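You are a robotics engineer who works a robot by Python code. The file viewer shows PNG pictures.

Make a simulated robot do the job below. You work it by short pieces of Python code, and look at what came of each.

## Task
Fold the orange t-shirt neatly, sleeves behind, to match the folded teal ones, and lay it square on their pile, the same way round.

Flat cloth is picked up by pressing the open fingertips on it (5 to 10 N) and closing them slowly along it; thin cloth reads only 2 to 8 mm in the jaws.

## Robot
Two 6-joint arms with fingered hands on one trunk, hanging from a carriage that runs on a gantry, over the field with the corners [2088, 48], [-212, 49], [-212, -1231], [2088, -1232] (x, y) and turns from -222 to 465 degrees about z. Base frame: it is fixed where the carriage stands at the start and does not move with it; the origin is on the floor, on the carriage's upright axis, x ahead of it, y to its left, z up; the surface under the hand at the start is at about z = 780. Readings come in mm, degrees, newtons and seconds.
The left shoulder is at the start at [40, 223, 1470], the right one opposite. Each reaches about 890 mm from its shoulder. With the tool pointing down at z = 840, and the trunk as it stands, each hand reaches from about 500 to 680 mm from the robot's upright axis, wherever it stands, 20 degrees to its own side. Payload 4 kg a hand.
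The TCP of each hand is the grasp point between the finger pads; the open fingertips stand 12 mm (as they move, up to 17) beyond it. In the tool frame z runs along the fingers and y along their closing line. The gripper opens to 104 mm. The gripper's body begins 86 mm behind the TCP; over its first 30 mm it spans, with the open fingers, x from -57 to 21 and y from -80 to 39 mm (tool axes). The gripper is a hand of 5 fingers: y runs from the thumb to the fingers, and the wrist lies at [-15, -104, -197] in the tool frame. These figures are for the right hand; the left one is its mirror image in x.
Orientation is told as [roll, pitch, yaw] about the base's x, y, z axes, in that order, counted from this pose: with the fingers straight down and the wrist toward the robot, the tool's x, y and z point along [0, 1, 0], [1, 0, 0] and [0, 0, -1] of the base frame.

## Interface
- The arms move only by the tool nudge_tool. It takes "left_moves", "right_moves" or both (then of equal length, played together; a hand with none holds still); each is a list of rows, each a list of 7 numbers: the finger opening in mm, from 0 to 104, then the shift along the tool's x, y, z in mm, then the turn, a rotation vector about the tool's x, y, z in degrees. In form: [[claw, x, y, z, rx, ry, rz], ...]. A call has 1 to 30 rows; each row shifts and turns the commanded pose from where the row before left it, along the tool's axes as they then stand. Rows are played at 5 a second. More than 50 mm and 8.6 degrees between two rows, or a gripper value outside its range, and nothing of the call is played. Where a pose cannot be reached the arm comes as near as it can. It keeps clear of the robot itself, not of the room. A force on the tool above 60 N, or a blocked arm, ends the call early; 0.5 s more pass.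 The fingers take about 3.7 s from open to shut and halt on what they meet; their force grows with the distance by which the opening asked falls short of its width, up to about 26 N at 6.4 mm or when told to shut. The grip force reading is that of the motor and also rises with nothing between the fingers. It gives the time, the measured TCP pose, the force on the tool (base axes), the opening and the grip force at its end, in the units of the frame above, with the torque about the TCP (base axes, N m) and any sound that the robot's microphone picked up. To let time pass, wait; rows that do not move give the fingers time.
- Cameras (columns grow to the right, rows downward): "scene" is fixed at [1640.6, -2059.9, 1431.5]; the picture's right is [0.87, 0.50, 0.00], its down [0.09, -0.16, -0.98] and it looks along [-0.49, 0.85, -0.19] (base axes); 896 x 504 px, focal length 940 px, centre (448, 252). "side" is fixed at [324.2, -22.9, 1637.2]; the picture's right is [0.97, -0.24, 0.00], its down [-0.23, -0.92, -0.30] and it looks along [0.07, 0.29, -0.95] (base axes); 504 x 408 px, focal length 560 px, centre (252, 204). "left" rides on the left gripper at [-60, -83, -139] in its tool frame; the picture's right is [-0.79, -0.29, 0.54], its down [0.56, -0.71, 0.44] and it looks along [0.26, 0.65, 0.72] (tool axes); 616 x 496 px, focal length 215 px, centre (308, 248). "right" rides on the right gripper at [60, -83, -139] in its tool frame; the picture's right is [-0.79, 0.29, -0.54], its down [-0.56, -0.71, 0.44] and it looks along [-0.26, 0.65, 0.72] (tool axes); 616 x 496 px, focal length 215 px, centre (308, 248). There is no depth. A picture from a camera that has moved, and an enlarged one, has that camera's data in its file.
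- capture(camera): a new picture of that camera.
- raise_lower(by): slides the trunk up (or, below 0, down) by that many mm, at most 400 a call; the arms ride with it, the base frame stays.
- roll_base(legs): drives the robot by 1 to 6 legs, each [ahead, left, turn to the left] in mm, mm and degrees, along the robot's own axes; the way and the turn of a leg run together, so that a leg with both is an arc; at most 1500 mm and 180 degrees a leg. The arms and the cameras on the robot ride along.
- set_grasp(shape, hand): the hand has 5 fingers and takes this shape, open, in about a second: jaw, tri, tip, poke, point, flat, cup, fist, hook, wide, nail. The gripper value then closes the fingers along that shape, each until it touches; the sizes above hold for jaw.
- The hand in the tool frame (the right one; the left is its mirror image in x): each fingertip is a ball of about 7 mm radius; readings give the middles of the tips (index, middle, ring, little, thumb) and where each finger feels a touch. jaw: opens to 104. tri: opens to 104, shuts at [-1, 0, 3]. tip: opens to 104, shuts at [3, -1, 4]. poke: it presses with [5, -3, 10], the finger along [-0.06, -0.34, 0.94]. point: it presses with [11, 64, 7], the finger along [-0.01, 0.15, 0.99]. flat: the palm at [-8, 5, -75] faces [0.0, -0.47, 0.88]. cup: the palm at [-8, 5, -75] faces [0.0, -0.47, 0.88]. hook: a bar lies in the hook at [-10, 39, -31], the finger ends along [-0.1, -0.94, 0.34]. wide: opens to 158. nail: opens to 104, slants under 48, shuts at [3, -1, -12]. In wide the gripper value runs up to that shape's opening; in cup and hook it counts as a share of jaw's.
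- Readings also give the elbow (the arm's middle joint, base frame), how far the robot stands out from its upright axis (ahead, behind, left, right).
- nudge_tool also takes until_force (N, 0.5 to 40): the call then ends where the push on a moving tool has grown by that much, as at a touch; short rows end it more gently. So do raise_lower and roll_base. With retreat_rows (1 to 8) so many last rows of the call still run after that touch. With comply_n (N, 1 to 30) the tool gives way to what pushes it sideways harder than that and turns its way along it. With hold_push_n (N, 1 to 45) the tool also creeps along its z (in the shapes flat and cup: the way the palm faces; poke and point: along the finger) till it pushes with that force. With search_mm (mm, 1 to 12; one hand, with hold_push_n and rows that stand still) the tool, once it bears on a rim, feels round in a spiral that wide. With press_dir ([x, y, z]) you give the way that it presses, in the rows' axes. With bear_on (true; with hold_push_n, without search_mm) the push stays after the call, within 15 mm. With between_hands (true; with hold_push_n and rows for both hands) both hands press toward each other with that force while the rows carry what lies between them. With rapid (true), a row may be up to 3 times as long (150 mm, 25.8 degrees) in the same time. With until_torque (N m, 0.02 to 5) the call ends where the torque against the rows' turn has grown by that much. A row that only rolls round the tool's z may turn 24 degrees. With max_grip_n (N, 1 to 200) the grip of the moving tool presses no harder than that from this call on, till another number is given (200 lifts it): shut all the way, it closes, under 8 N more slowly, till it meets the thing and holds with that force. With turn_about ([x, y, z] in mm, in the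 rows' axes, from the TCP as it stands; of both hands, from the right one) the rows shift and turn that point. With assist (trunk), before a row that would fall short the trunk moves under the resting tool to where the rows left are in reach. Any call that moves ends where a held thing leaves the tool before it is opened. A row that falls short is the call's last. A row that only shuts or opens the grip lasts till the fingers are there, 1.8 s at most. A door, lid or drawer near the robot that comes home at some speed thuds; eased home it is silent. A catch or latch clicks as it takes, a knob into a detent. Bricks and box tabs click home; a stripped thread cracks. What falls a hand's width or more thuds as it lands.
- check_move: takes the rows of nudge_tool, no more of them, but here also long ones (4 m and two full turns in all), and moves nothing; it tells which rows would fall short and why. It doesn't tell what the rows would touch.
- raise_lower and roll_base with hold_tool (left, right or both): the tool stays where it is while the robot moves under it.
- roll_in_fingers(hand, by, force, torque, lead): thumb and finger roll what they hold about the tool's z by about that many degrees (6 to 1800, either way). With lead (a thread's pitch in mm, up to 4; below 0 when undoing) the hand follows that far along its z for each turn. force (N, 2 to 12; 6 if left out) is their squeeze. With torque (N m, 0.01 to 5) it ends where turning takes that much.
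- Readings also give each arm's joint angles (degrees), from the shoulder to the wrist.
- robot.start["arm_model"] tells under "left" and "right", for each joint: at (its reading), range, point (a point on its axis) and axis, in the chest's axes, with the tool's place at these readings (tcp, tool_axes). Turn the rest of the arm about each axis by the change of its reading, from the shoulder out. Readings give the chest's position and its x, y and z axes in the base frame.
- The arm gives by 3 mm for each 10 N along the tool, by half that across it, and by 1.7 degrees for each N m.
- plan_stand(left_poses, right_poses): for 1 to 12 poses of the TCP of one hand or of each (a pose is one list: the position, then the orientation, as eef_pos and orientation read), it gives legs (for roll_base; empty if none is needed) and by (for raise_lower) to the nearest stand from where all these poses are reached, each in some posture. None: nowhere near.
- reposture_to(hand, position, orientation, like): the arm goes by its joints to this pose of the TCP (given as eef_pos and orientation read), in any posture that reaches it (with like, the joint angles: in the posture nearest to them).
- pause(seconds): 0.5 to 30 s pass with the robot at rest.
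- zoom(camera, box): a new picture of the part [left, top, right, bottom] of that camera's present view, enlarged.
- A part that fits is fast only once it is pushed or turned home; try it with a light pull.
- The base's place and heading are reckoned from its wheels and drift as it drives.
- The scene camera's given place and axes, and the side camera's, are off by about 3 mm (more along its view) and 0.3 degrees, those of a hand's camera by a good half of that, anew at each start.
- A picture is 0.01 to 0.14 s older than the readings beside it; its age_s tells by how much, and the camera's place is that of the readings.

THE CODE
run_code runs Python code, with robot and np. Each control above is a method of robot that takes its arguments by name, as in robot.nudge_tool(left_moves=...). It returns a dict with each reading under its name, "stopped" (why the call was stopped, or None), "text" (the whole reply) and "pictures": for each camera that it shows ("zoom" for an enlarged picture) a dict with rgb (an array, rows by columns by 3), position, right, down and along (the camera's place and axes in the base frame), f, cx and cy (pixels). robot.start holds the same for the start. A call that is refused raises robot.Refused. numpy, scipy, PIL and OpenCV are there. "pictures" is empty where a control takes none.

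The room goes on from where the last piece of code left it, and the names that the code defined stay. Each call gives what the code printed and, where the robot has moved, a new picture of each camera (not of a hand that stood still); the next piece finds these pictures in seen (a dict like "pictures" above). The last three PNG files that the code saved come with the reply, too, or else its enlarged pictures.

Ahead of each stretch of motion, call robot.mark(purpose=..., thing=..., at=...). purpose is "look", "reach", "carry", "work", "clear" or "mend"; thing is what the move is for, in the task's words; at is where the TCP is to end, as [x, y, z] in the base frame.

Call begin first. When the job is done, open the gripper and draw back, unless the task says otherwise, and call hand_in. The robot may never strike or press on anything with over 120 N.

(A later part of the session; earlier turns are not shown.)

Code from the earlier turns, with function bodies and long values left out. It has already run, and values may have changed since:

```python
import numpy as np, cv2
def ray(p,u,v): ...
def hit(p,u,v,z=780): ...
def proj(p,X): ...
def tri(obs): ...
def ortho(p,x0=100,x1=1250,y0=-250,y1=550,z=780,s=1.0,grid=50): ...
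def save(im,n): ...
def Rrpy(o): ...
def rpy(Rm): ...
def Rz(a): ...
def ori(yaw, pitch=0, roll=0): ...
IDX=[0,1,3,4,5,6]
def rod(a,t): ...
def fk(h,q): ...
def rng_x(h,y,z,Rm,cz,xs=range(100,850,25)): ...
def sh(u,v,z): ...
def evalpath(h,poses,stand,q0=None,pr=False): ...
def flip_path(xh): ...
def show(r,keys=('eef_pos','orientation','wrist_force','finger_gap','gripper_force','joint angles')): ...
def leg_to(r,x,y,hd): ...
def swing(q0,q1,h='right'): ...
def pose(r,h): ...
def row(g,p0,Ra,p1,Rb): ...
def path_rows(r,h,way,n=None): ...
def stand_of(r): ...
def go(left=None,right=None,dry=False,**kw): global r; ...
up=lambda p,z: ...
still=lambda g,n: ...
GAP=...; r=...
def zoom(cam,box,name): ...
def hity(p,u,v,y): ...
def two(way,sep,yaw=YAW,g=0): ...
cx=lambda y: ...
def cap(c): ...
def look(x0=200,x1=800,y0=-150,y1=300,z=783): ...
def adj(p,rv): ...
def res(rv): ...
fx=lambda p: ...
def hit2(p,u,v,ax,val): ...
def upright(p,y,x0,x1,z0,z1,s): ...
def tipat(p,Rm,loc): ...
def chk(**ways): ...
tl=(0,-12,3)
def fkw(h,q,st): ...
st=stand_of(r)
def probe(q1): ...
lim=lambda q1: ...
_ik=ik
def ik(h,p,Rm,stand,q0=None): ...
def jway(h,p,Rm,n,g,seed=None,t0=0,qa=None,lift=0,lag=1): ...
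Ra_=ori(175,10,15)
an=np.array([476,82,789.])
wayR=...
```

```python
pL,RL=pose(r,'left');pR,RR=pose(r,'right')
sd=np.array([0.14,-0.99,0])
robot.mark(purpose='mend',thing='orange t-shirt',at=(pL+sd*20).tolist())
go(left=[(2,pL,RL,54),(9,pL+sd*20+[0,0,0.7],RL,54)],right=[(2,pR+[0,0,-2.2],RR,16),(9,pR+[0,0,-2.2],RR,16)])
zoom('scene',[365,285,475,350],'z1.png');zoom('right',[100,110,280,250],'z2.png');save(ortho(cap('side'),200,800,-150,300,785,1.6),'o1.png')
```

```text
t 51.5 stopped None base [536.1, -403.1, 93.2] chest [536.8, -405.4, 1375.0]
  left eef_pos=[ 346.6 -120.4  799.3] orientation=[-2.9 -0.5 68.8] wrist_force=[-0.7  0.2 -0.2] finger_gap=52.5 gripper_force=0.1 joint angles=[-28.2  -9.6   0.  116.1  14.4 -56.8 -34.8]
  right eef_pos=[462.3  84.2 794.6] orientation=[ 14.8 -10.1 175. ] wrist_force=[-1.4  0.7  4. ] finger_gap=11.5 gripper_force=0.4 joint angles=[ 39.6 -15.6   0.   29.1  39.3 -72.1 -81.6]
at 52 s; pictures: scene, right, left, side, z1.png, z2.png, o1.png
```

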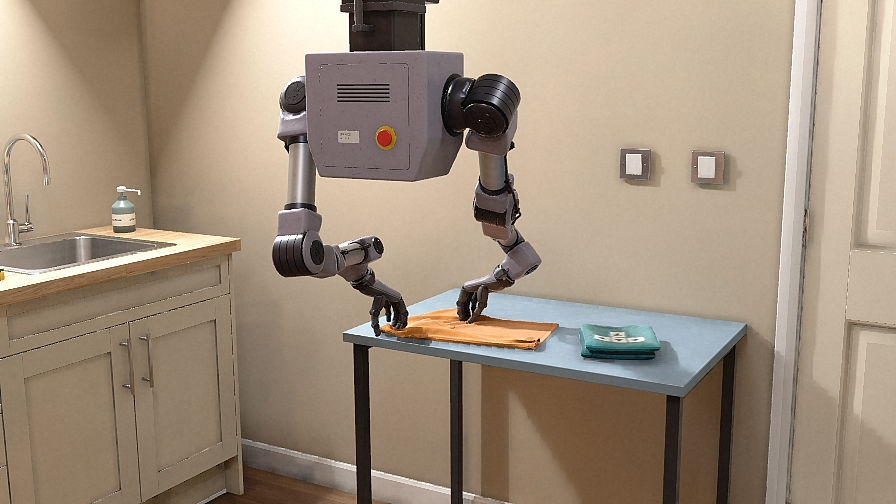

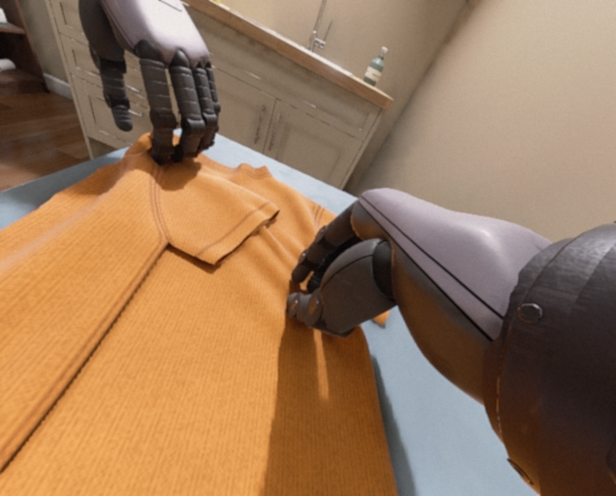

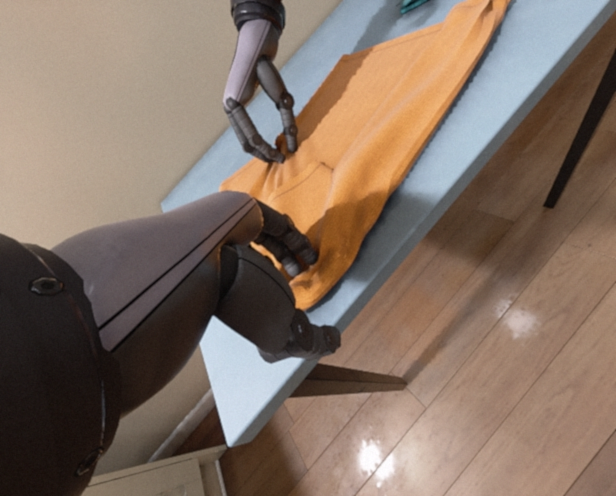

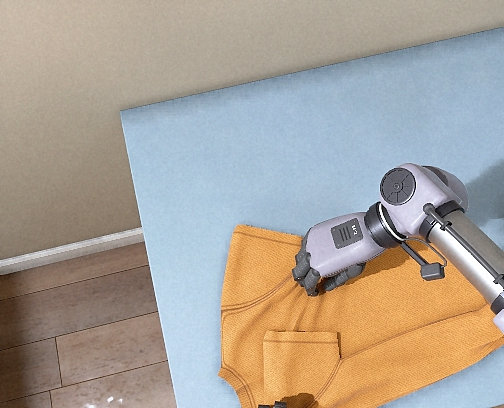

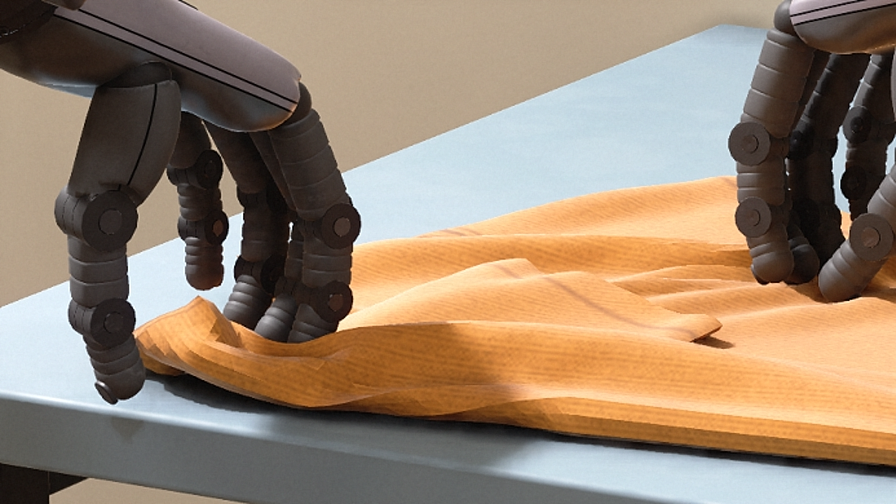

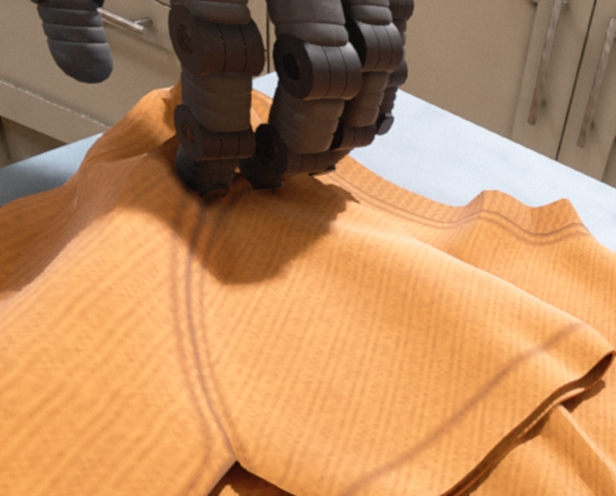

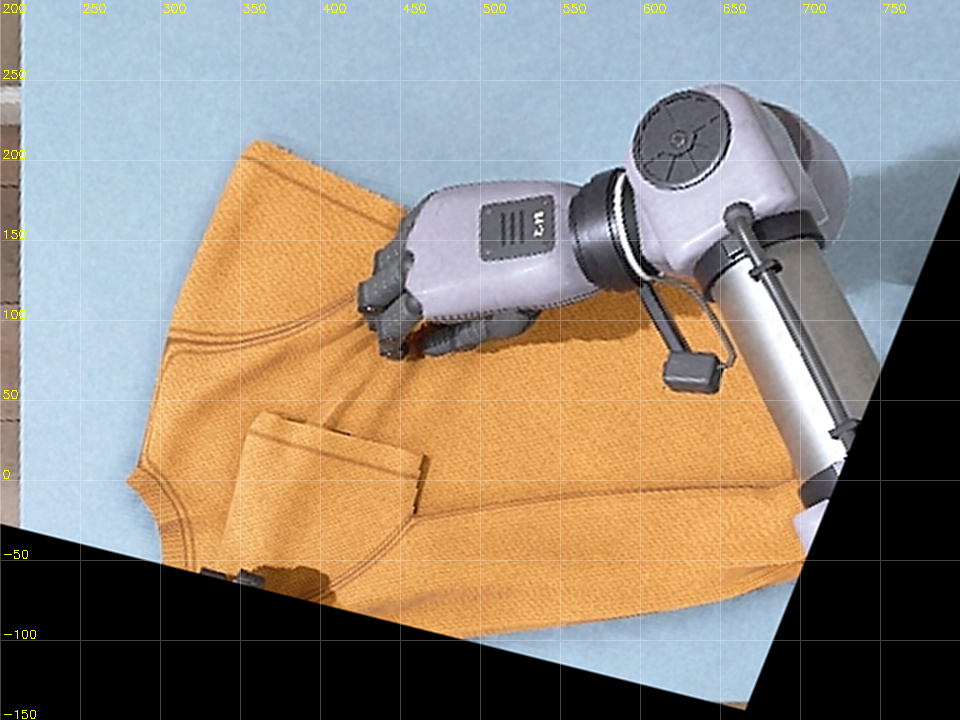

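```python
pL,RL=pose(r,'left');pR,RR=pose(r,'right')
sd=np.array([0.25,-0.97,0])
print(chk(left=[(4,pL+sd*11,RL,54)]))
RL2=ori(66,4,-4)
wl=[(4,pL+sd*11,ori(67,0,-3.5),54),(7,pL+sd*14+[0,0,22],RL2,54),(12,pL+[-14,20,90],ori(70,8,-6),44)]
wr=[(5,pR+[0,0,-1.5],RR,16),(7,pR+[3,2,12],RR,16),(12,np.array([560,112,862.]),ori(165,12,14),28)]
robot.mark(purpose='mend',thing='orange t-shirt',at=wl[-1][1].tolist())
go(left=wl,right=wr)
zoom('scene',[365,285,475,350],'z1.png');look()
```

```text
every row is in reach
t 54.6 stopped None base [536.1, -403.1, 93.2] chest [536.9, -405.6, 1375.0]
  left eef_pos=[ 332.7 -101.4  889.5] orientation=[-5.9 -7.9 70. ] wrist_force=[-0.2  0.2  0.2] finger_gap=44.8 gripper_force=0.2 joint angles=[-29.5  -3.1   0.  131.2  21.9 -63.3 -27. ]
  right eef_pos=[561.4 111.  861.2] orientation=[ 13.9 -11.9 165.1] wrist_force=[-0.5  0.3  0.4] finger_gap=29.0 gripper_force=0.1 joint angles=[ 25.7  -6.8   0.   68.2  44.1 -87.8 -65.3]
at 55 s; pictures: scene, right, left, side, z1.png, o1.png, o2.png
```

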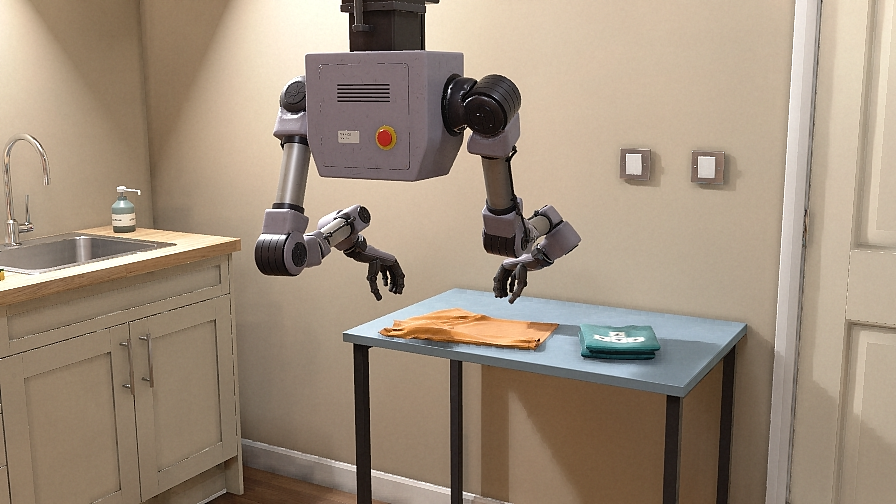

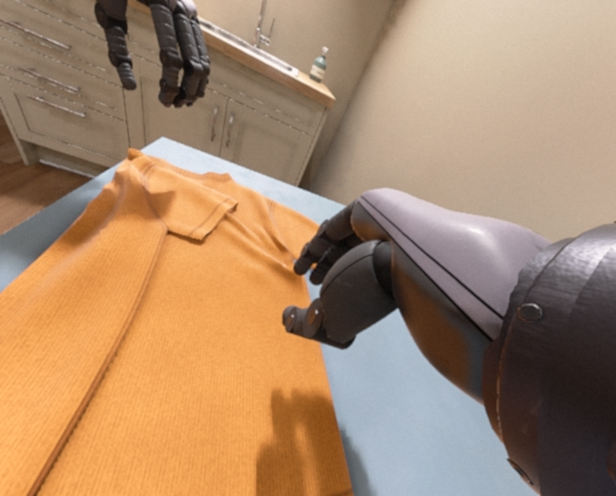

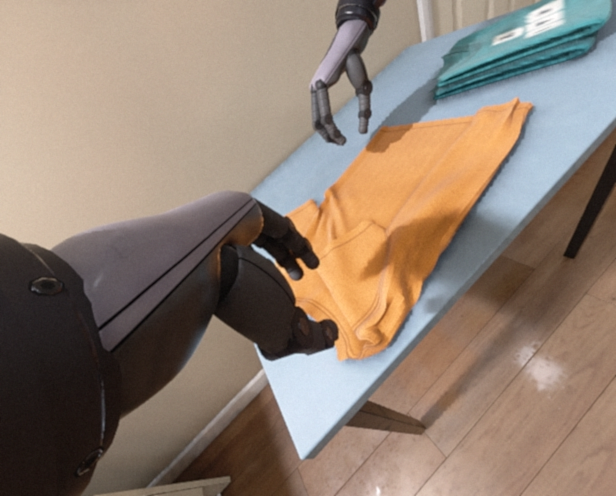

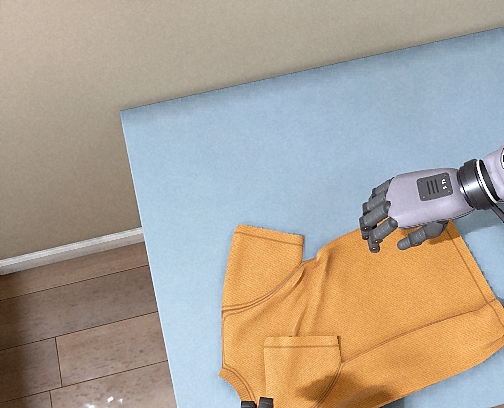

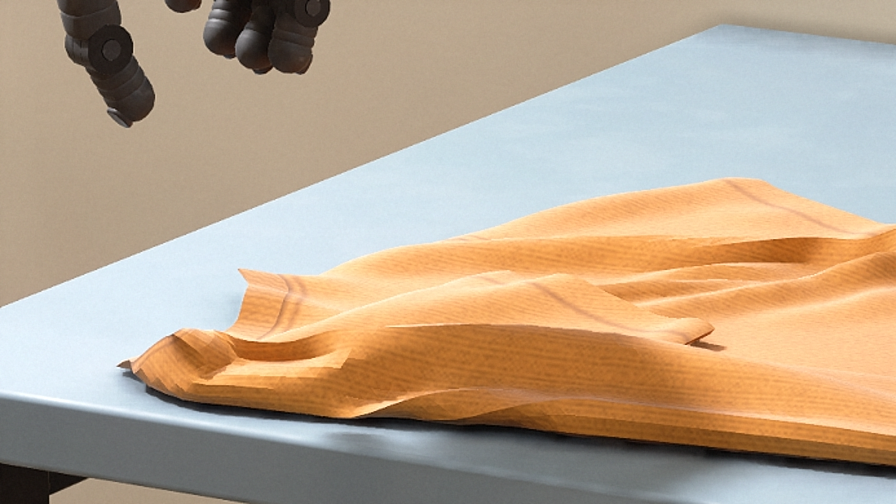

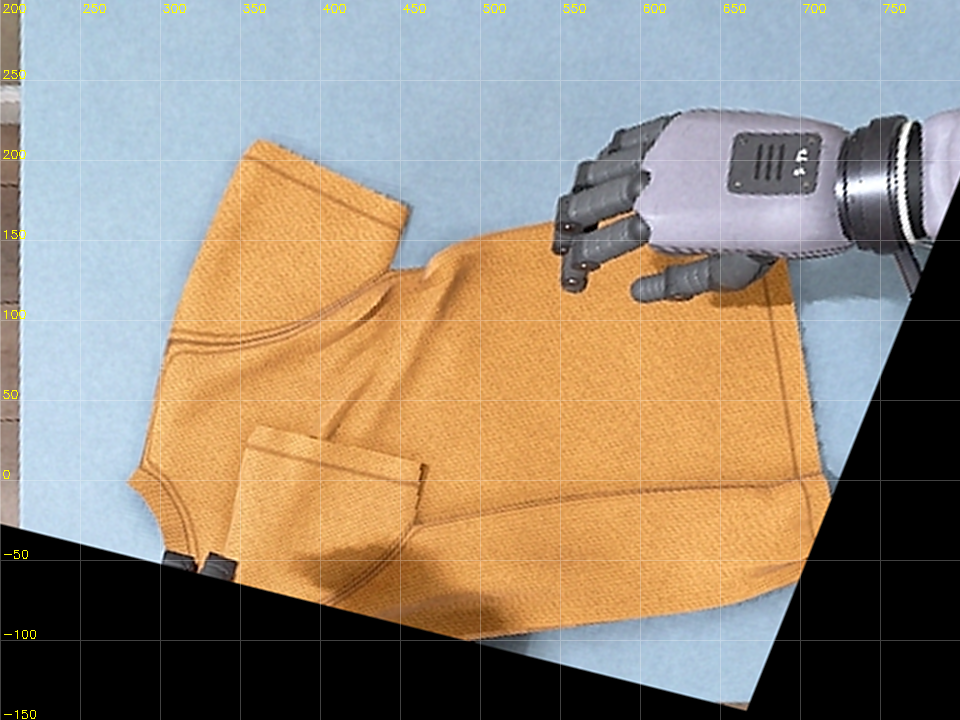

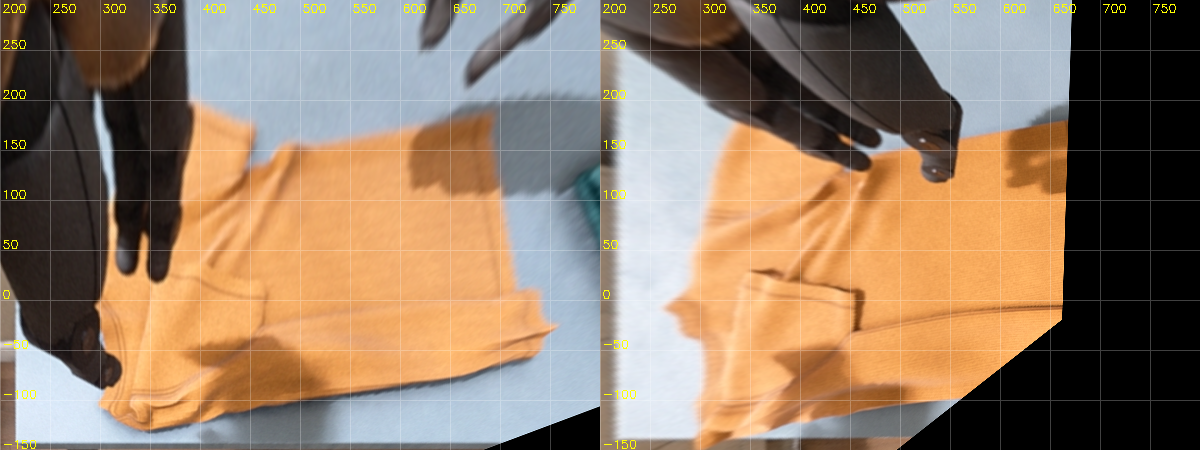

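```python
zoom('left',[290,200,450,380],'z1.png')
TH=9.6;U=np.array([np.cos(np.radians(TH)),np.sin(np.radians(TH))]);V=np.array([-U[1],U[0]]);U3=np.r_[U,0];V3=np.r_[V,0]
O=np.array([719,20.5])-453*U;print(O)
def uv(p): d=np.array(p[:2])-O;return np.array([d@U,d@V])
for n,p in dict(sl_top=(361,212),sl_low=(455,170),armpit=(443,131),shoulder=(305,89),collar_far=(279,-1),collar_near=(298,-103),hem_far=(690,184),edge1=(340,-130),edge2=(450,-104),edge3=(600,-86),edge4=(720,-59),flap_arm=(459,-28),flap_hem=(712,4)).items(): print(n,uv(p))
Y2=TH+90
def fold2_poses(dv=20):
    Lp=[(sh(128,218,793),ori(Y2,0,0)),(sh(118,218+dv,815),ori(Y2,0,0)),(sh(118,150+dv,885),ori(Y2-4,5,-2)),(sh(118,70+dv,880),ori(Y2-10,15,-4)),(sh(118,-12+dv,803),ori(Y2-14,24,-5))]
    Rp=[(sh(430,151,793),ori(Y2+8,0,0)),(sh(430,151+dv,803),ori(Y2+8,0,0)),(sh(430,122+dv,825),ori(Y2+10,5,3)),(sh(430,90+dv,825),ori(Y2+12,15,4)),(sh(430,60+dv,802),ori(Y2+14,24,5))]
    return Lp,Rp
Lp,Rp=fold2_poses()
res_=[]
for hd in (93,100,107):
  for x in (590,620,650,680):
    for y in (-440,-480,-510):
      for cz in (1375,1320):
        a=evalpath('left',Lp,(x,y,hd,cz));b_=evalpath('right',Rp,(x,y,hd,cz));res_.append((min(a[0],b_[0]),min(a[1],b_[1]),hd,x,y,cz))
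for o in sorted(res_,reverse=True)[:10]:print(o)
```

```text
[272.3 -55. ]
sl_top [131.9 248.5]
sl_low [217.6 191.4]
armpit [199.3 155. ]
shoulder [ 56.2 136.6]
collar_far [15.6 52.2]
collar_near [ 17.3 -51.6]
hem_far [451.7 166. ]
edge1 [ 54.2 -85.2]
edge2 [167.  -77.9]
edge3 [317.9 -85.2]
edge4 [440.7 -78.6]
flap_arm [188.6  -4.5]
flap_hem [443.3 -15.1]
(np.float64(0.5), 25, 93, 590, -480, 1375)
(np.float64(0.3), 34, 93, 590, -510, 1320)
(np.float64(-1.0), 34, 93, 590, -480, 1320)
(np.float64(-1.4), 29, 100, 620, -440, 1375)
(np.float64(-1.8), 24, 93, 590, -440, 1375)
(np.float64(-2.3), 35, 100, 650, -480, 1320)
(np.float64(-2.4), 34, 93, 620, -510, 1320)
(np.float64(-2.5), 33, 107, 680, -440, 1320)
(np.float64(-2.8), 25, 93, 620, -480, 1375)
(np.float64(-2.9), 36, 100, 620, -480, 1320)
at 55 s; pictures: z1.png
```

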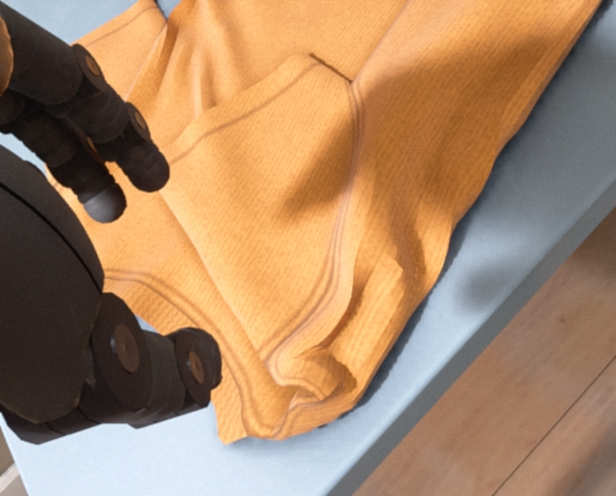

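```python
def fold2_poses(dv=10):
    Lp=[(sh(140,211,793),ori(Y2-2,0,0)),(sh(123,224+dv,805),ori(Y2-2,0,0)),(sh(123,160+dv,872),ori(Y2-7,5,-3)),(sh(123,98+dv,884),ori(Y2-12,11,-5)),(sh(123,40+dv,864),ori(Y2-16,18,-6)),(sh(123,-12+dv,806),ori(Y2-18,24,-6))]
    Rp=[(sh(430,151,793),ori(Y2+8,0,2)),(sh(431,151+dv,800),ori(Y2+8,0,2)),(sh(431,125+dv,820),ori(Y2+10,5,4)),(sh(431,102+dv,825),ori(Y2+12,11,5)),(sh(431,80+dv,818),ori(Y2+14,18,6)),(sh(431,58+dv,800),ori(Y2+15,24,6))]
    return Lp,Rp
Lp,Rp=fold2_poses()
st2=(588,-482,93.2,1375)
print(evalpath('left',Lp,st2,pr=True),evalpath('right',Rp,st2,pr=True))
robot.mark(purpose='reach',thing='orange t-shirt',at=Lp[0][0].tolist())
r=robot.roll_base(legs=[leg_to(r,587,-480,93.2)]);show(r)
wl=[(8,Lp[0][0]+[0,-70,75],ori(Y2-16,5,-5),40),(13,up(Lp[0][0],822),Lp[0][1],36)]
wr=[(8,Rp[0][0]+[-10,-20,55],ori(Y2+24,4,7),28),(13,up(Rp[0][0],822),Rp[0][1],28)]
go(left=wl,right=wr,dry=True)
```

```text
[375. 176. 793.] [ 42.  -9.  21. -25. -28.  27.] 0.0 11 elbow [ 401. -203. 1141.]
[355. 196. 805.] [ 50.  -7.   6. -26. -21.  30.] 3.4 4 elbow [ 388. -171. 1179.]
[365. 133. 872.] [ 59.  -5.   2.   2. -33.   1.] 80.7 0 elbow [ 378. -143. 1227.]
[376.  72. 884.] [ 60.   2.   2.  42. -42. -40.] 132.8 0 elbow [ 332. -144. 1227.]
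[385.  15. 864.] [  44.   13.    2.  107.  -56. -104.] 150.9 0 elbow [ 270. -205. 1154.]
[394. -37. 806.] [  27.   11.    2.  141.  -65. -140.] 123.9 0 elbow [ 286. -276. 1089.]
[671. 166. 793.] [ 34. -11.  39.  -2. -37.  -9.] 0.0 6 elbow [ 729. -218. 1113.]
[670. 176. 800.] [ 37. -11.  36.  -2. -37.  -9.] 0.0 7 elbow [ 729. -207. 1122.]
[675. 150. 820.] [ 25. -11.  59.   5. -44. -17.] 0.0 3 elbow [ 734. -262. 1082.]
[679. 127. 825.] [ 18. -10.  70.  13. -44. -24.] 0.0 2 elbow [ 742. -302. 1061.]
[682. 106. 818.] [ 11.  -8.  76.  25. -40. -33.] 0.0 3 elbow [ 757. -335. 1047.]
[686.  84. 800.] [  7.  -6.  78.  38. -34. -45.] 0.0 5 elbow [ 771. -363. 1038.]
(np.float64(-150.9), 21, 65) (np.float64(1.7), 34, 23)
t 55.9 stopped None base [590.5, -482.4, 92.9] chest [588.3, -482.5, 1375.0]
  left eef_pos=[ 384.8 -178.3  889. ] orientation=[-5.9 -7.9 69.9] wrist_force=[-0.6 -0.4  0. ] finger_gap=44.5 gripper_force=0.1 joint angles=[-29.6  -3.2   0.  131.1  21.9 -63.2 -27.1]
  right eef_pos=[613.4  33.8 860.6] orientation=[ 14.  -11.8 165. ] wrist_force=[-0.1  0.3  0.5] finger_gap=29.0 gripper_force=0.0 joint angles=[ 25.7  -6.8   0.   68.   44.1 -87.8 -65.4]
left max step 47.6 3.2 (np.float64(4.6), 38, 10)
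right max step 21.2 5.4 (np.float64(4.2), 44, 6)
CHECK: every row is in reach
left fingertips at the last pose, as now bent (base frame): [[379.0, 207.0, 818.0], [361.0, 204.0, 818.0], [343.0, 202.0, 821.0], [322.0, 200.0, 834.0], [379.0, 147.0, 819.0]]
right fingertips at the last pose, as now bent (base frame): [[658.0, 184.0, 819.0], [674.0, 189.0, 818.0], [691.0, 194.0, 821.0], [710.0, 202.0, 833.0], [677.0, 145.0, 820.0]]
at 56 s; pictures: scene, right, left, side
```

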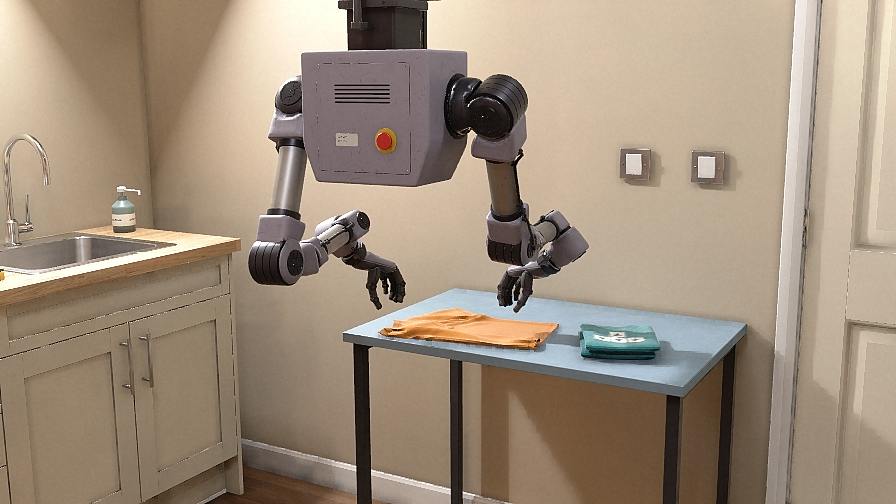

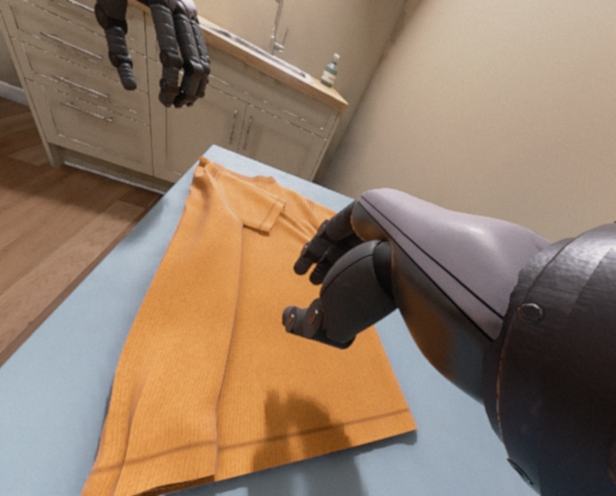

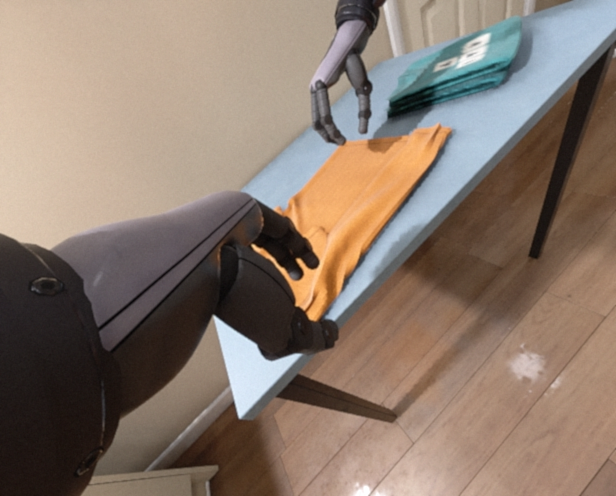

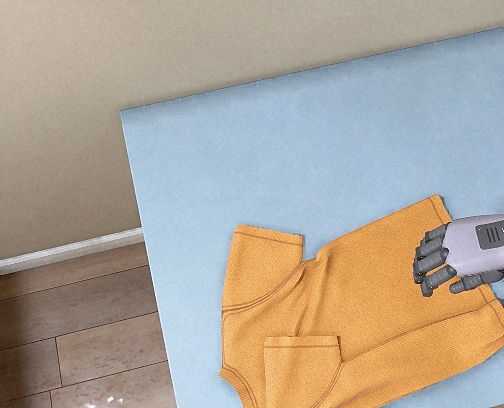

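```python
def fold2_poses(dv=8):
    Lp=[(sh(140,211,793),ori(Y2-2,0,0)),(sh(123,224+dv,805),ori(Y2-2,4,0)),(sh(123,160+dv,872),ori(Y2-7,7,-3)),(sh(123,98+dv,884),ori(Y2-12,12,-5)),(sh(123,40+dv,864),ori(Y2-16,18,-6)),(sh(123,-12+dv,806),ori(Y2-18,24,-6))]
    Rp=[(sh(430,151,793),ori(Y2+8,0,2)),(sh(431,151+dv,800),ori(Y2+8,0,2)),(sh(431,125+dv,820),ori(Y2+12,5,5)),(sh(431,102+dv,825),ori(Y2+14,11,6)),(sh(431,80+dv,818),ori(Y2+15,18,6)),(sh(431,58+dv,800),ori(Y2+15,24,6))]
    return Lp,Rp
Lp,Rp=fold2_poses();st2=(588.3,-482.5,92.9,1350)
print(evalpath('left',Lp,st2,pr=True),evalpath('right',Rp,st2,pr=True))
print('far hem corner by right cam',hit(seen['right'],416,430,783),'side',hit(seen['side'],440,195,783))
r=robot.raise_lower(by=-25)
wl=[(9,Lp[0][0]+[0,-70,65],ori(Y2-16,5,-5),40),(14,up(Lp[0][0],820),Lp[0][1],36)]
wr=[(9,Rp[0][0]+[-10,-20,48],ori(Y2+24,4,7),28),(14,up(Rp[0][0],820),Rp[0][1],28)]
go(left=wl,right=wr)
a=ortho(cap('left'),300,520,80,260,783,2.5,20);b_=ortho(cap('right'),560,780,80,260,783,2.5,20);save(np.hstack([a,b_]),'o2.png')
```

```text
[375. 176. 793.] [ 37.  -9.  36. -20. -37.  20.] 0.0 9 elbow [ 407. -224. 1096.]
[355. 194. 805.] [ 38.  -7.  35. -19. -33.  19.] 0.0 11 elbow [ 396. -219. 1099.]
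[366. 131. 872.] [ 20.  -9.  78.  -7. -54.   2.] 0.0 3 elbow [ 410. -307. 1041.]
[376.  70. 884.] [  8.  -9.  97.   1. -56.  -7.] 0.0 2 elbow [ 416. -376. 1017.]
[386.  13. 864.] [ -5.  -9. 106.  10. -48. -16.] 0.0 2 elbow [ 416. -448. 1009.]
[394. -38. 806.] [-15.  -7. 103.  24. -32. -30.] 0.0 4 elbow [ 408. -508. 1012.]
[671. 166. 793.] [ 32. -12.  47.  -3. -43. -10.] 0.0 4 elbow [ 726. -230. 1082.]
[671. 174. 800.] [ 34. -12.  45.  -2. -44.  -9.] 0.0 5 elbow [ 727. -222. 1088.]
[675. 148. 820.] [ 25. -11.  64.   8. -50. -19.] 0.0 3 elbow [ 736. -266. 1056.]
[679. 125. 825.] [ 18. -10.  75.  15. -50. -25.] 0.0 2 elbow [ 745. -303. 1036.]
[683. 104. 818.] [ 11.  -8.  81.  23. -44. -32.] 0.0 3 elbow [ 755. -340. 1021.]
[686.  82. 800.] [  5.  -7.  83.  34. -37. -41.] 0.0 4 elbow [ 767. -371. 1012.]
(np.float64(1.6), 32, 43) (np.float64(1.8), 37, 19)
far hem corner by right cam [681.  180.7 783. ] side [687.4 182.8 783. ]
t 60.1 stopped None base [590.8, -482.7, 92.9] chest [588.4, -482.5, 1350.3]
  left eef_pos=[375.6 177.1 820.1] orientation=[ 0.   0.1 97.4] wrist_force=[-0.3  0.2 -0.4] finger_gap=37.0 gripper_force=0.1 joint angles=[ 34.9  -9.7   0.   44.7 -17.9 -44.2  16.3]
  right eef_pos=[670.9 165.5 820.8] orientation=[  1.9  -0.1 107.9] wrist_force=[ 0.  -0.1 -0.2] finger_gap=29.0 gripper_force=0.0 joint angles=[ 30.7 -12.8   0.   54.7  -3.  -49.6 -10.1]
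at 60 s; pictures: scene, right, left, side, o2.png
```

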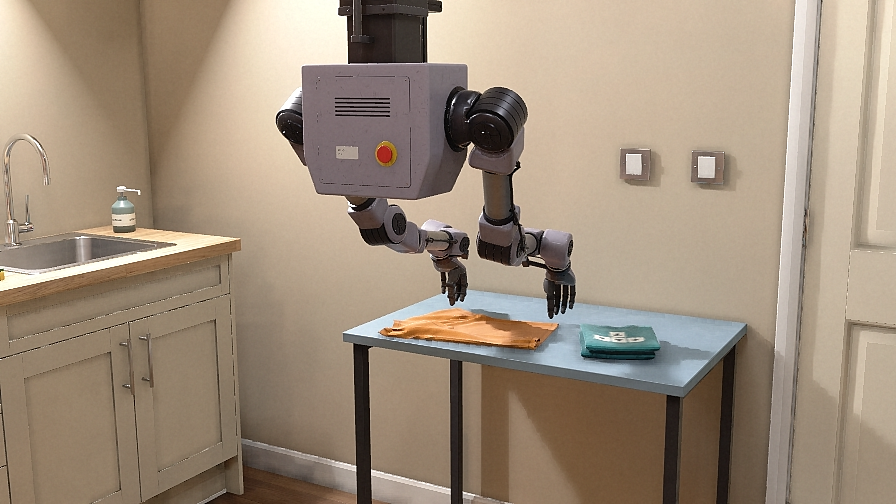

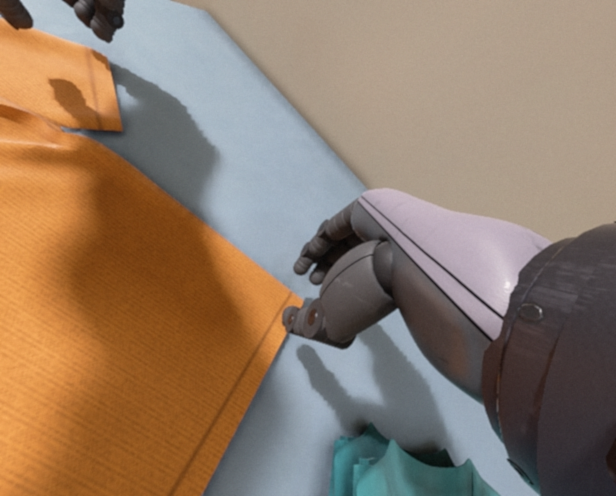

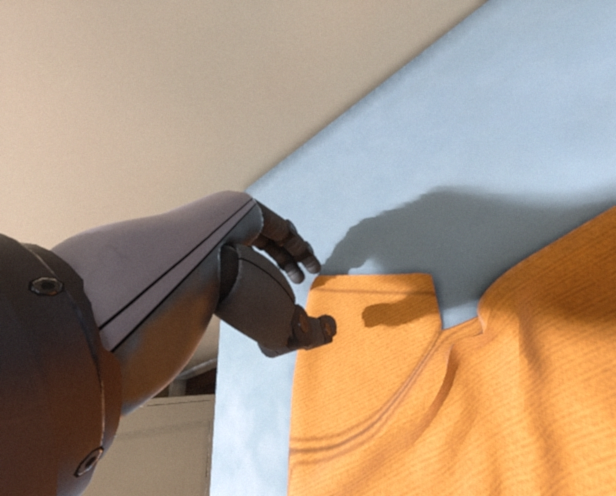

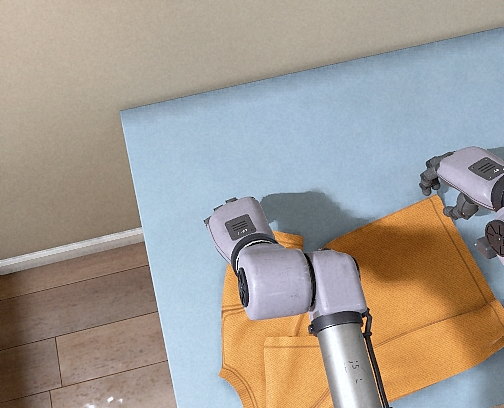

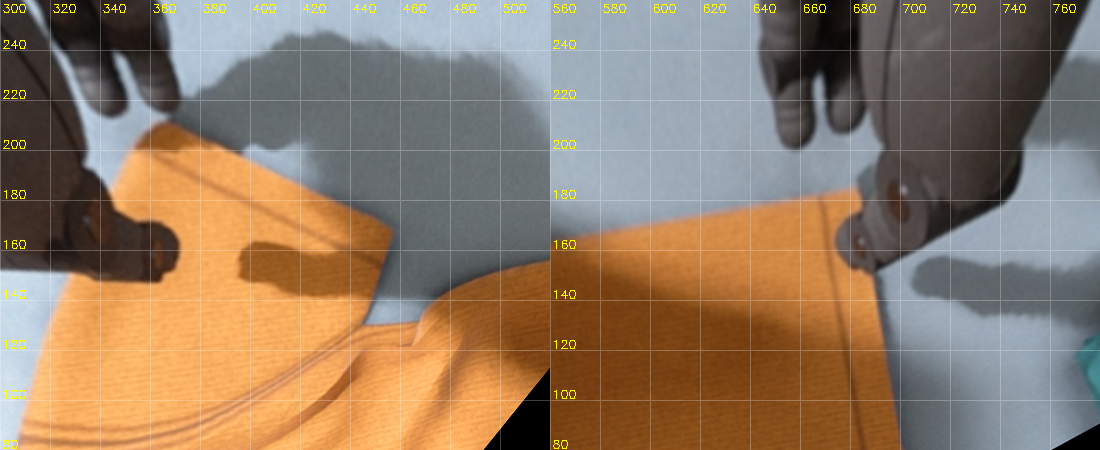

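```python
robot.mark(purpose='reach',thing='orange t-shirt',at=[374,171,793])
go(left=[(4,np.array([374,171,801.]),Lp[0][1],36)],right=[(4,np.array([662,158,801.]),Rp[0][1],28)])
r=robot.nudge_tool(left_moves=still(36,6),right_moves=still(28,6),hold_push_n=6);show(r)
if r['stopped'] is None and min(r['left_wrist_force'][2],r['right_wrist_force'][2])>3.5:
    r=robot.nudge_tool(left_moves=[[g,0,0,0,0,0,0] for g in (32,28,24,20,16,12,0,0,0)],right_moves=[[g,0,0,0,0,0,0] for g in (28,28,24,20,16,12,0,0,0)],hold_push_n=6);show(r);GAP={'left':0,'right':0}
zoom('left',[240,210,400,340],'z1.png');zoom('right',[230,220,380,350],'z2.png');zoom('scene',[420,290,600,350],'z3.png')
```

```text
t 61.3 stopped None base [590.8, -482.7, 92.9] chest [588.4, -482.6, 1350.2]
  left eef_pos=[373.5 169.5 799.9] orientation=[ 0.   0.1 97.9] wrist_force=[-0.3  0.  -0.4] finger_gap=37.0 gripper_force=0.0 joint angles=[ 34.3  -9.4   0.   41.7 -19.1 -40.8  18.3]
  right eef_pos=[661.5 157.5 800.1] orientation=[  1.9   0.  107.4] wrist_force=[ 0.3  0.2 -0.2] finger_gap=29.0 gripper_force=0.0 joint angles=[ 30.1 -13.6   0.   51.2  -4.6 -45.6  -8.6]
t 63.0 stopped None base [590.8, -482.7, 92.8] chest [588.5, -482.1, 1350.3]
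  left eef_pos=[373.1 172.1 793.9] orientation=[ 0.  -0.2 97.9] wrist_force=[ 0.1 -1.4  6.1] finger_gap=37.0 gripper_force=0.1 joint angles=[ 35.1  -9.2   0.   38.8 -19.8 -38.5  19.3]
  right eef_pos=[661.6 160.  793.4] orientation=[  1.9   0.  107.4] wrist_force=[-0.2 -1.5  7.7] finger_gap=26.5 gripper_force=0.1 joint angles=[ 30.9 -13.3   0.   48.4  -4.6 -43.7  -8.3]
t 68.2 stopped None base [590.8, -482.7, 92.9] chest [588.4, -481.9, 1350.3]
  left eef_pos=[373.4 172.5 793. ] orientation=[ 0.  -0.4 97.9] wrist_force=[-0.1 -1.2  6.8] finger_gap=5.8 gripper_force=26.3 joint angles=[ 35.1  -9.2   0.   38.5 -19.9 -38.   19.5]
  right eef_pos=[661.3 160.9 791.8] orientation=[  1.9  -0.5 107.4] wrist_force=[ 0.1 -0.4  7.1] finger_gap=5.2 gripper_force=26.0 joint angles=[ 30.9 -13.2   0.   48.   -4.4 -42.9  -8.5]
at 68 s; pictures: scene, right, left, side, z1.png, z2.png, z3.png
```

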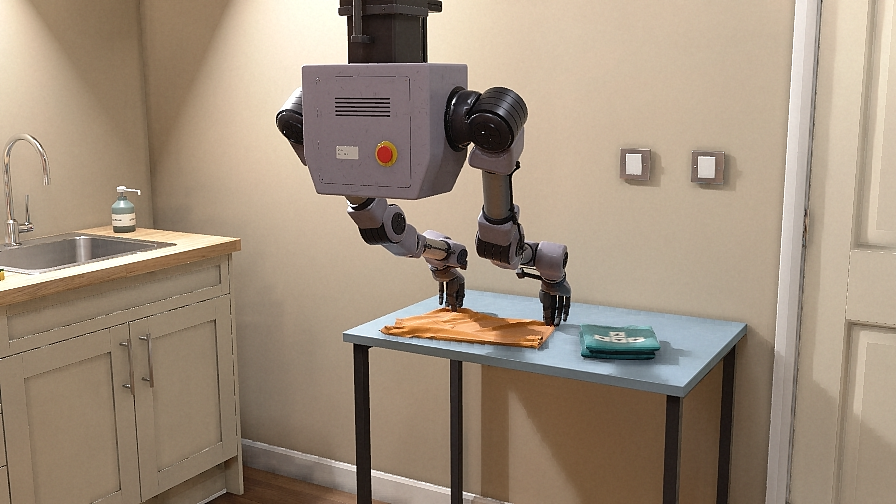

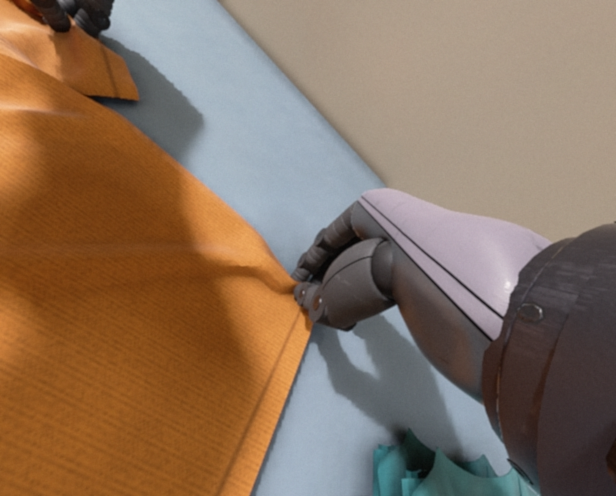

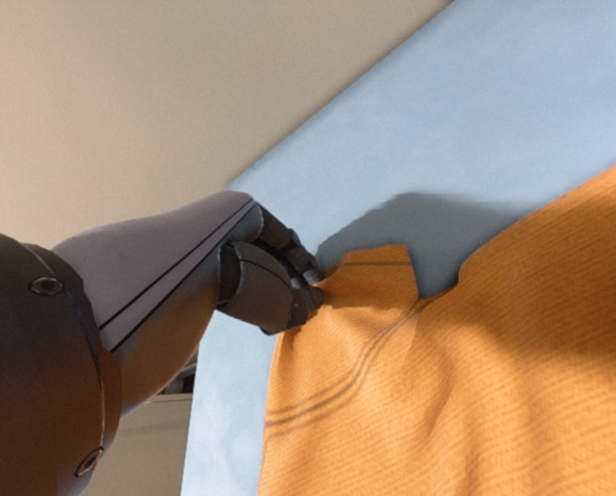

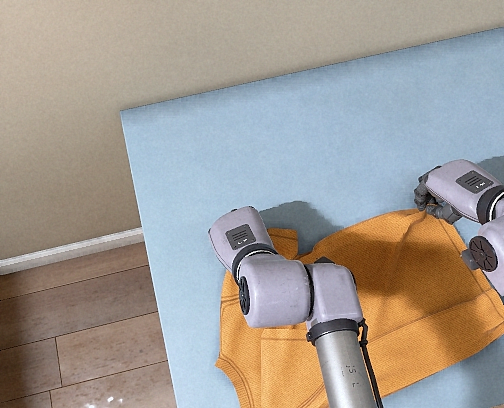

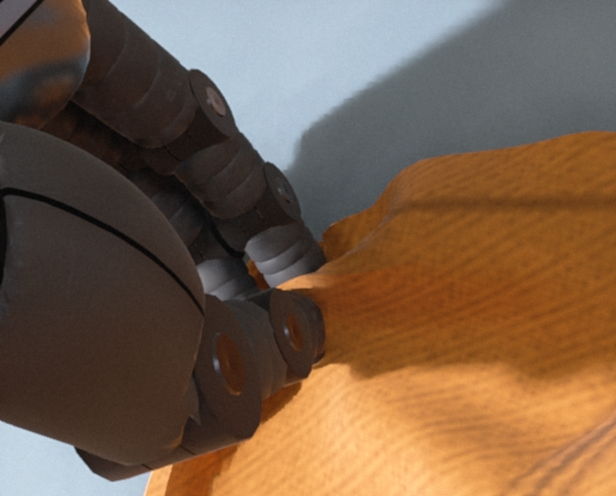

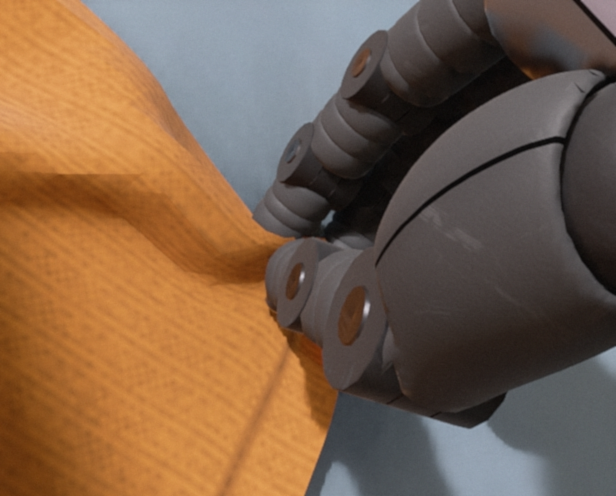

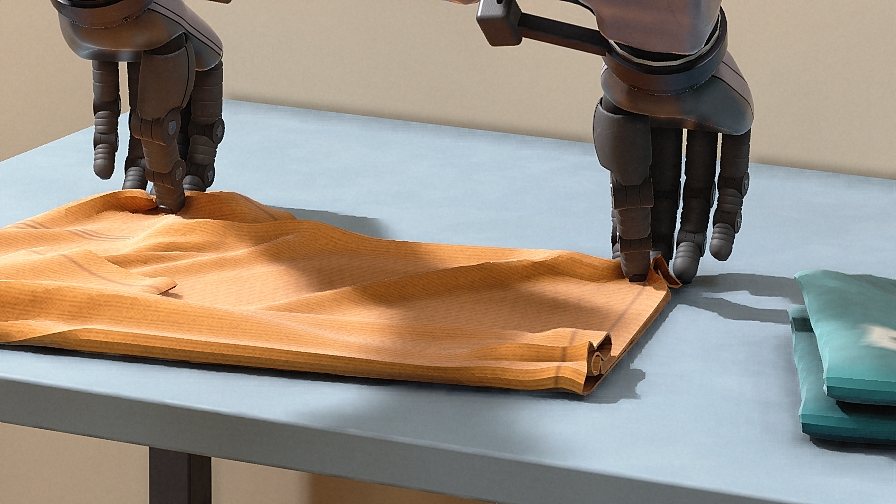

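```python
pL,RL=pose(r,'left');pR,RR=pose(r,'right')
wl=[(2,pL+[0,0,9],RL,0),(8,pL-19*U3+13*V3+[0,0,15],ori(Y2-2,3,0),0)]
wr=[(2,pR+[0,0,8],RR,0),(8,pR+5*U3+3*V3+[0,0,11],RR,0)]
robot.mark(purpose='work',thing='orange t-shirt',at=wl[-1][1].tolist())
go(left=wl,right=wr)
zoom('scene',[370,290,600,360],'z1.png');look()
```

```text
t 70.2 stopped None base [590.8, -482.7, 92.9] chest [588.4, -482.6, 1350.2]
  left eef_pos=[352.4 179.5 804.4] orientation=[ 0.1 -2.5 97.6] wrist_force=[ 0.1 -0.1 -0.3] finger_gap=5.0 gripper_force=26.0 joint angles=[ 34.7  -7.4   0.   41.5 -17.1 -37.9  16.5]
  right eef_pos=[665.6 161.7 799. ] orientation=[  1.9  -0.1 107.4] wrist_force=[-0.4  0.1 -0.1] finger_gap=5.0 gripper_force=26.5 joint angles=[ 31.  -13.    0.   49.7  -3.9 -45.   -8.9]
at 70 s; pictures: scene, right, left, side, z1.png, o1.png, o2.png
```

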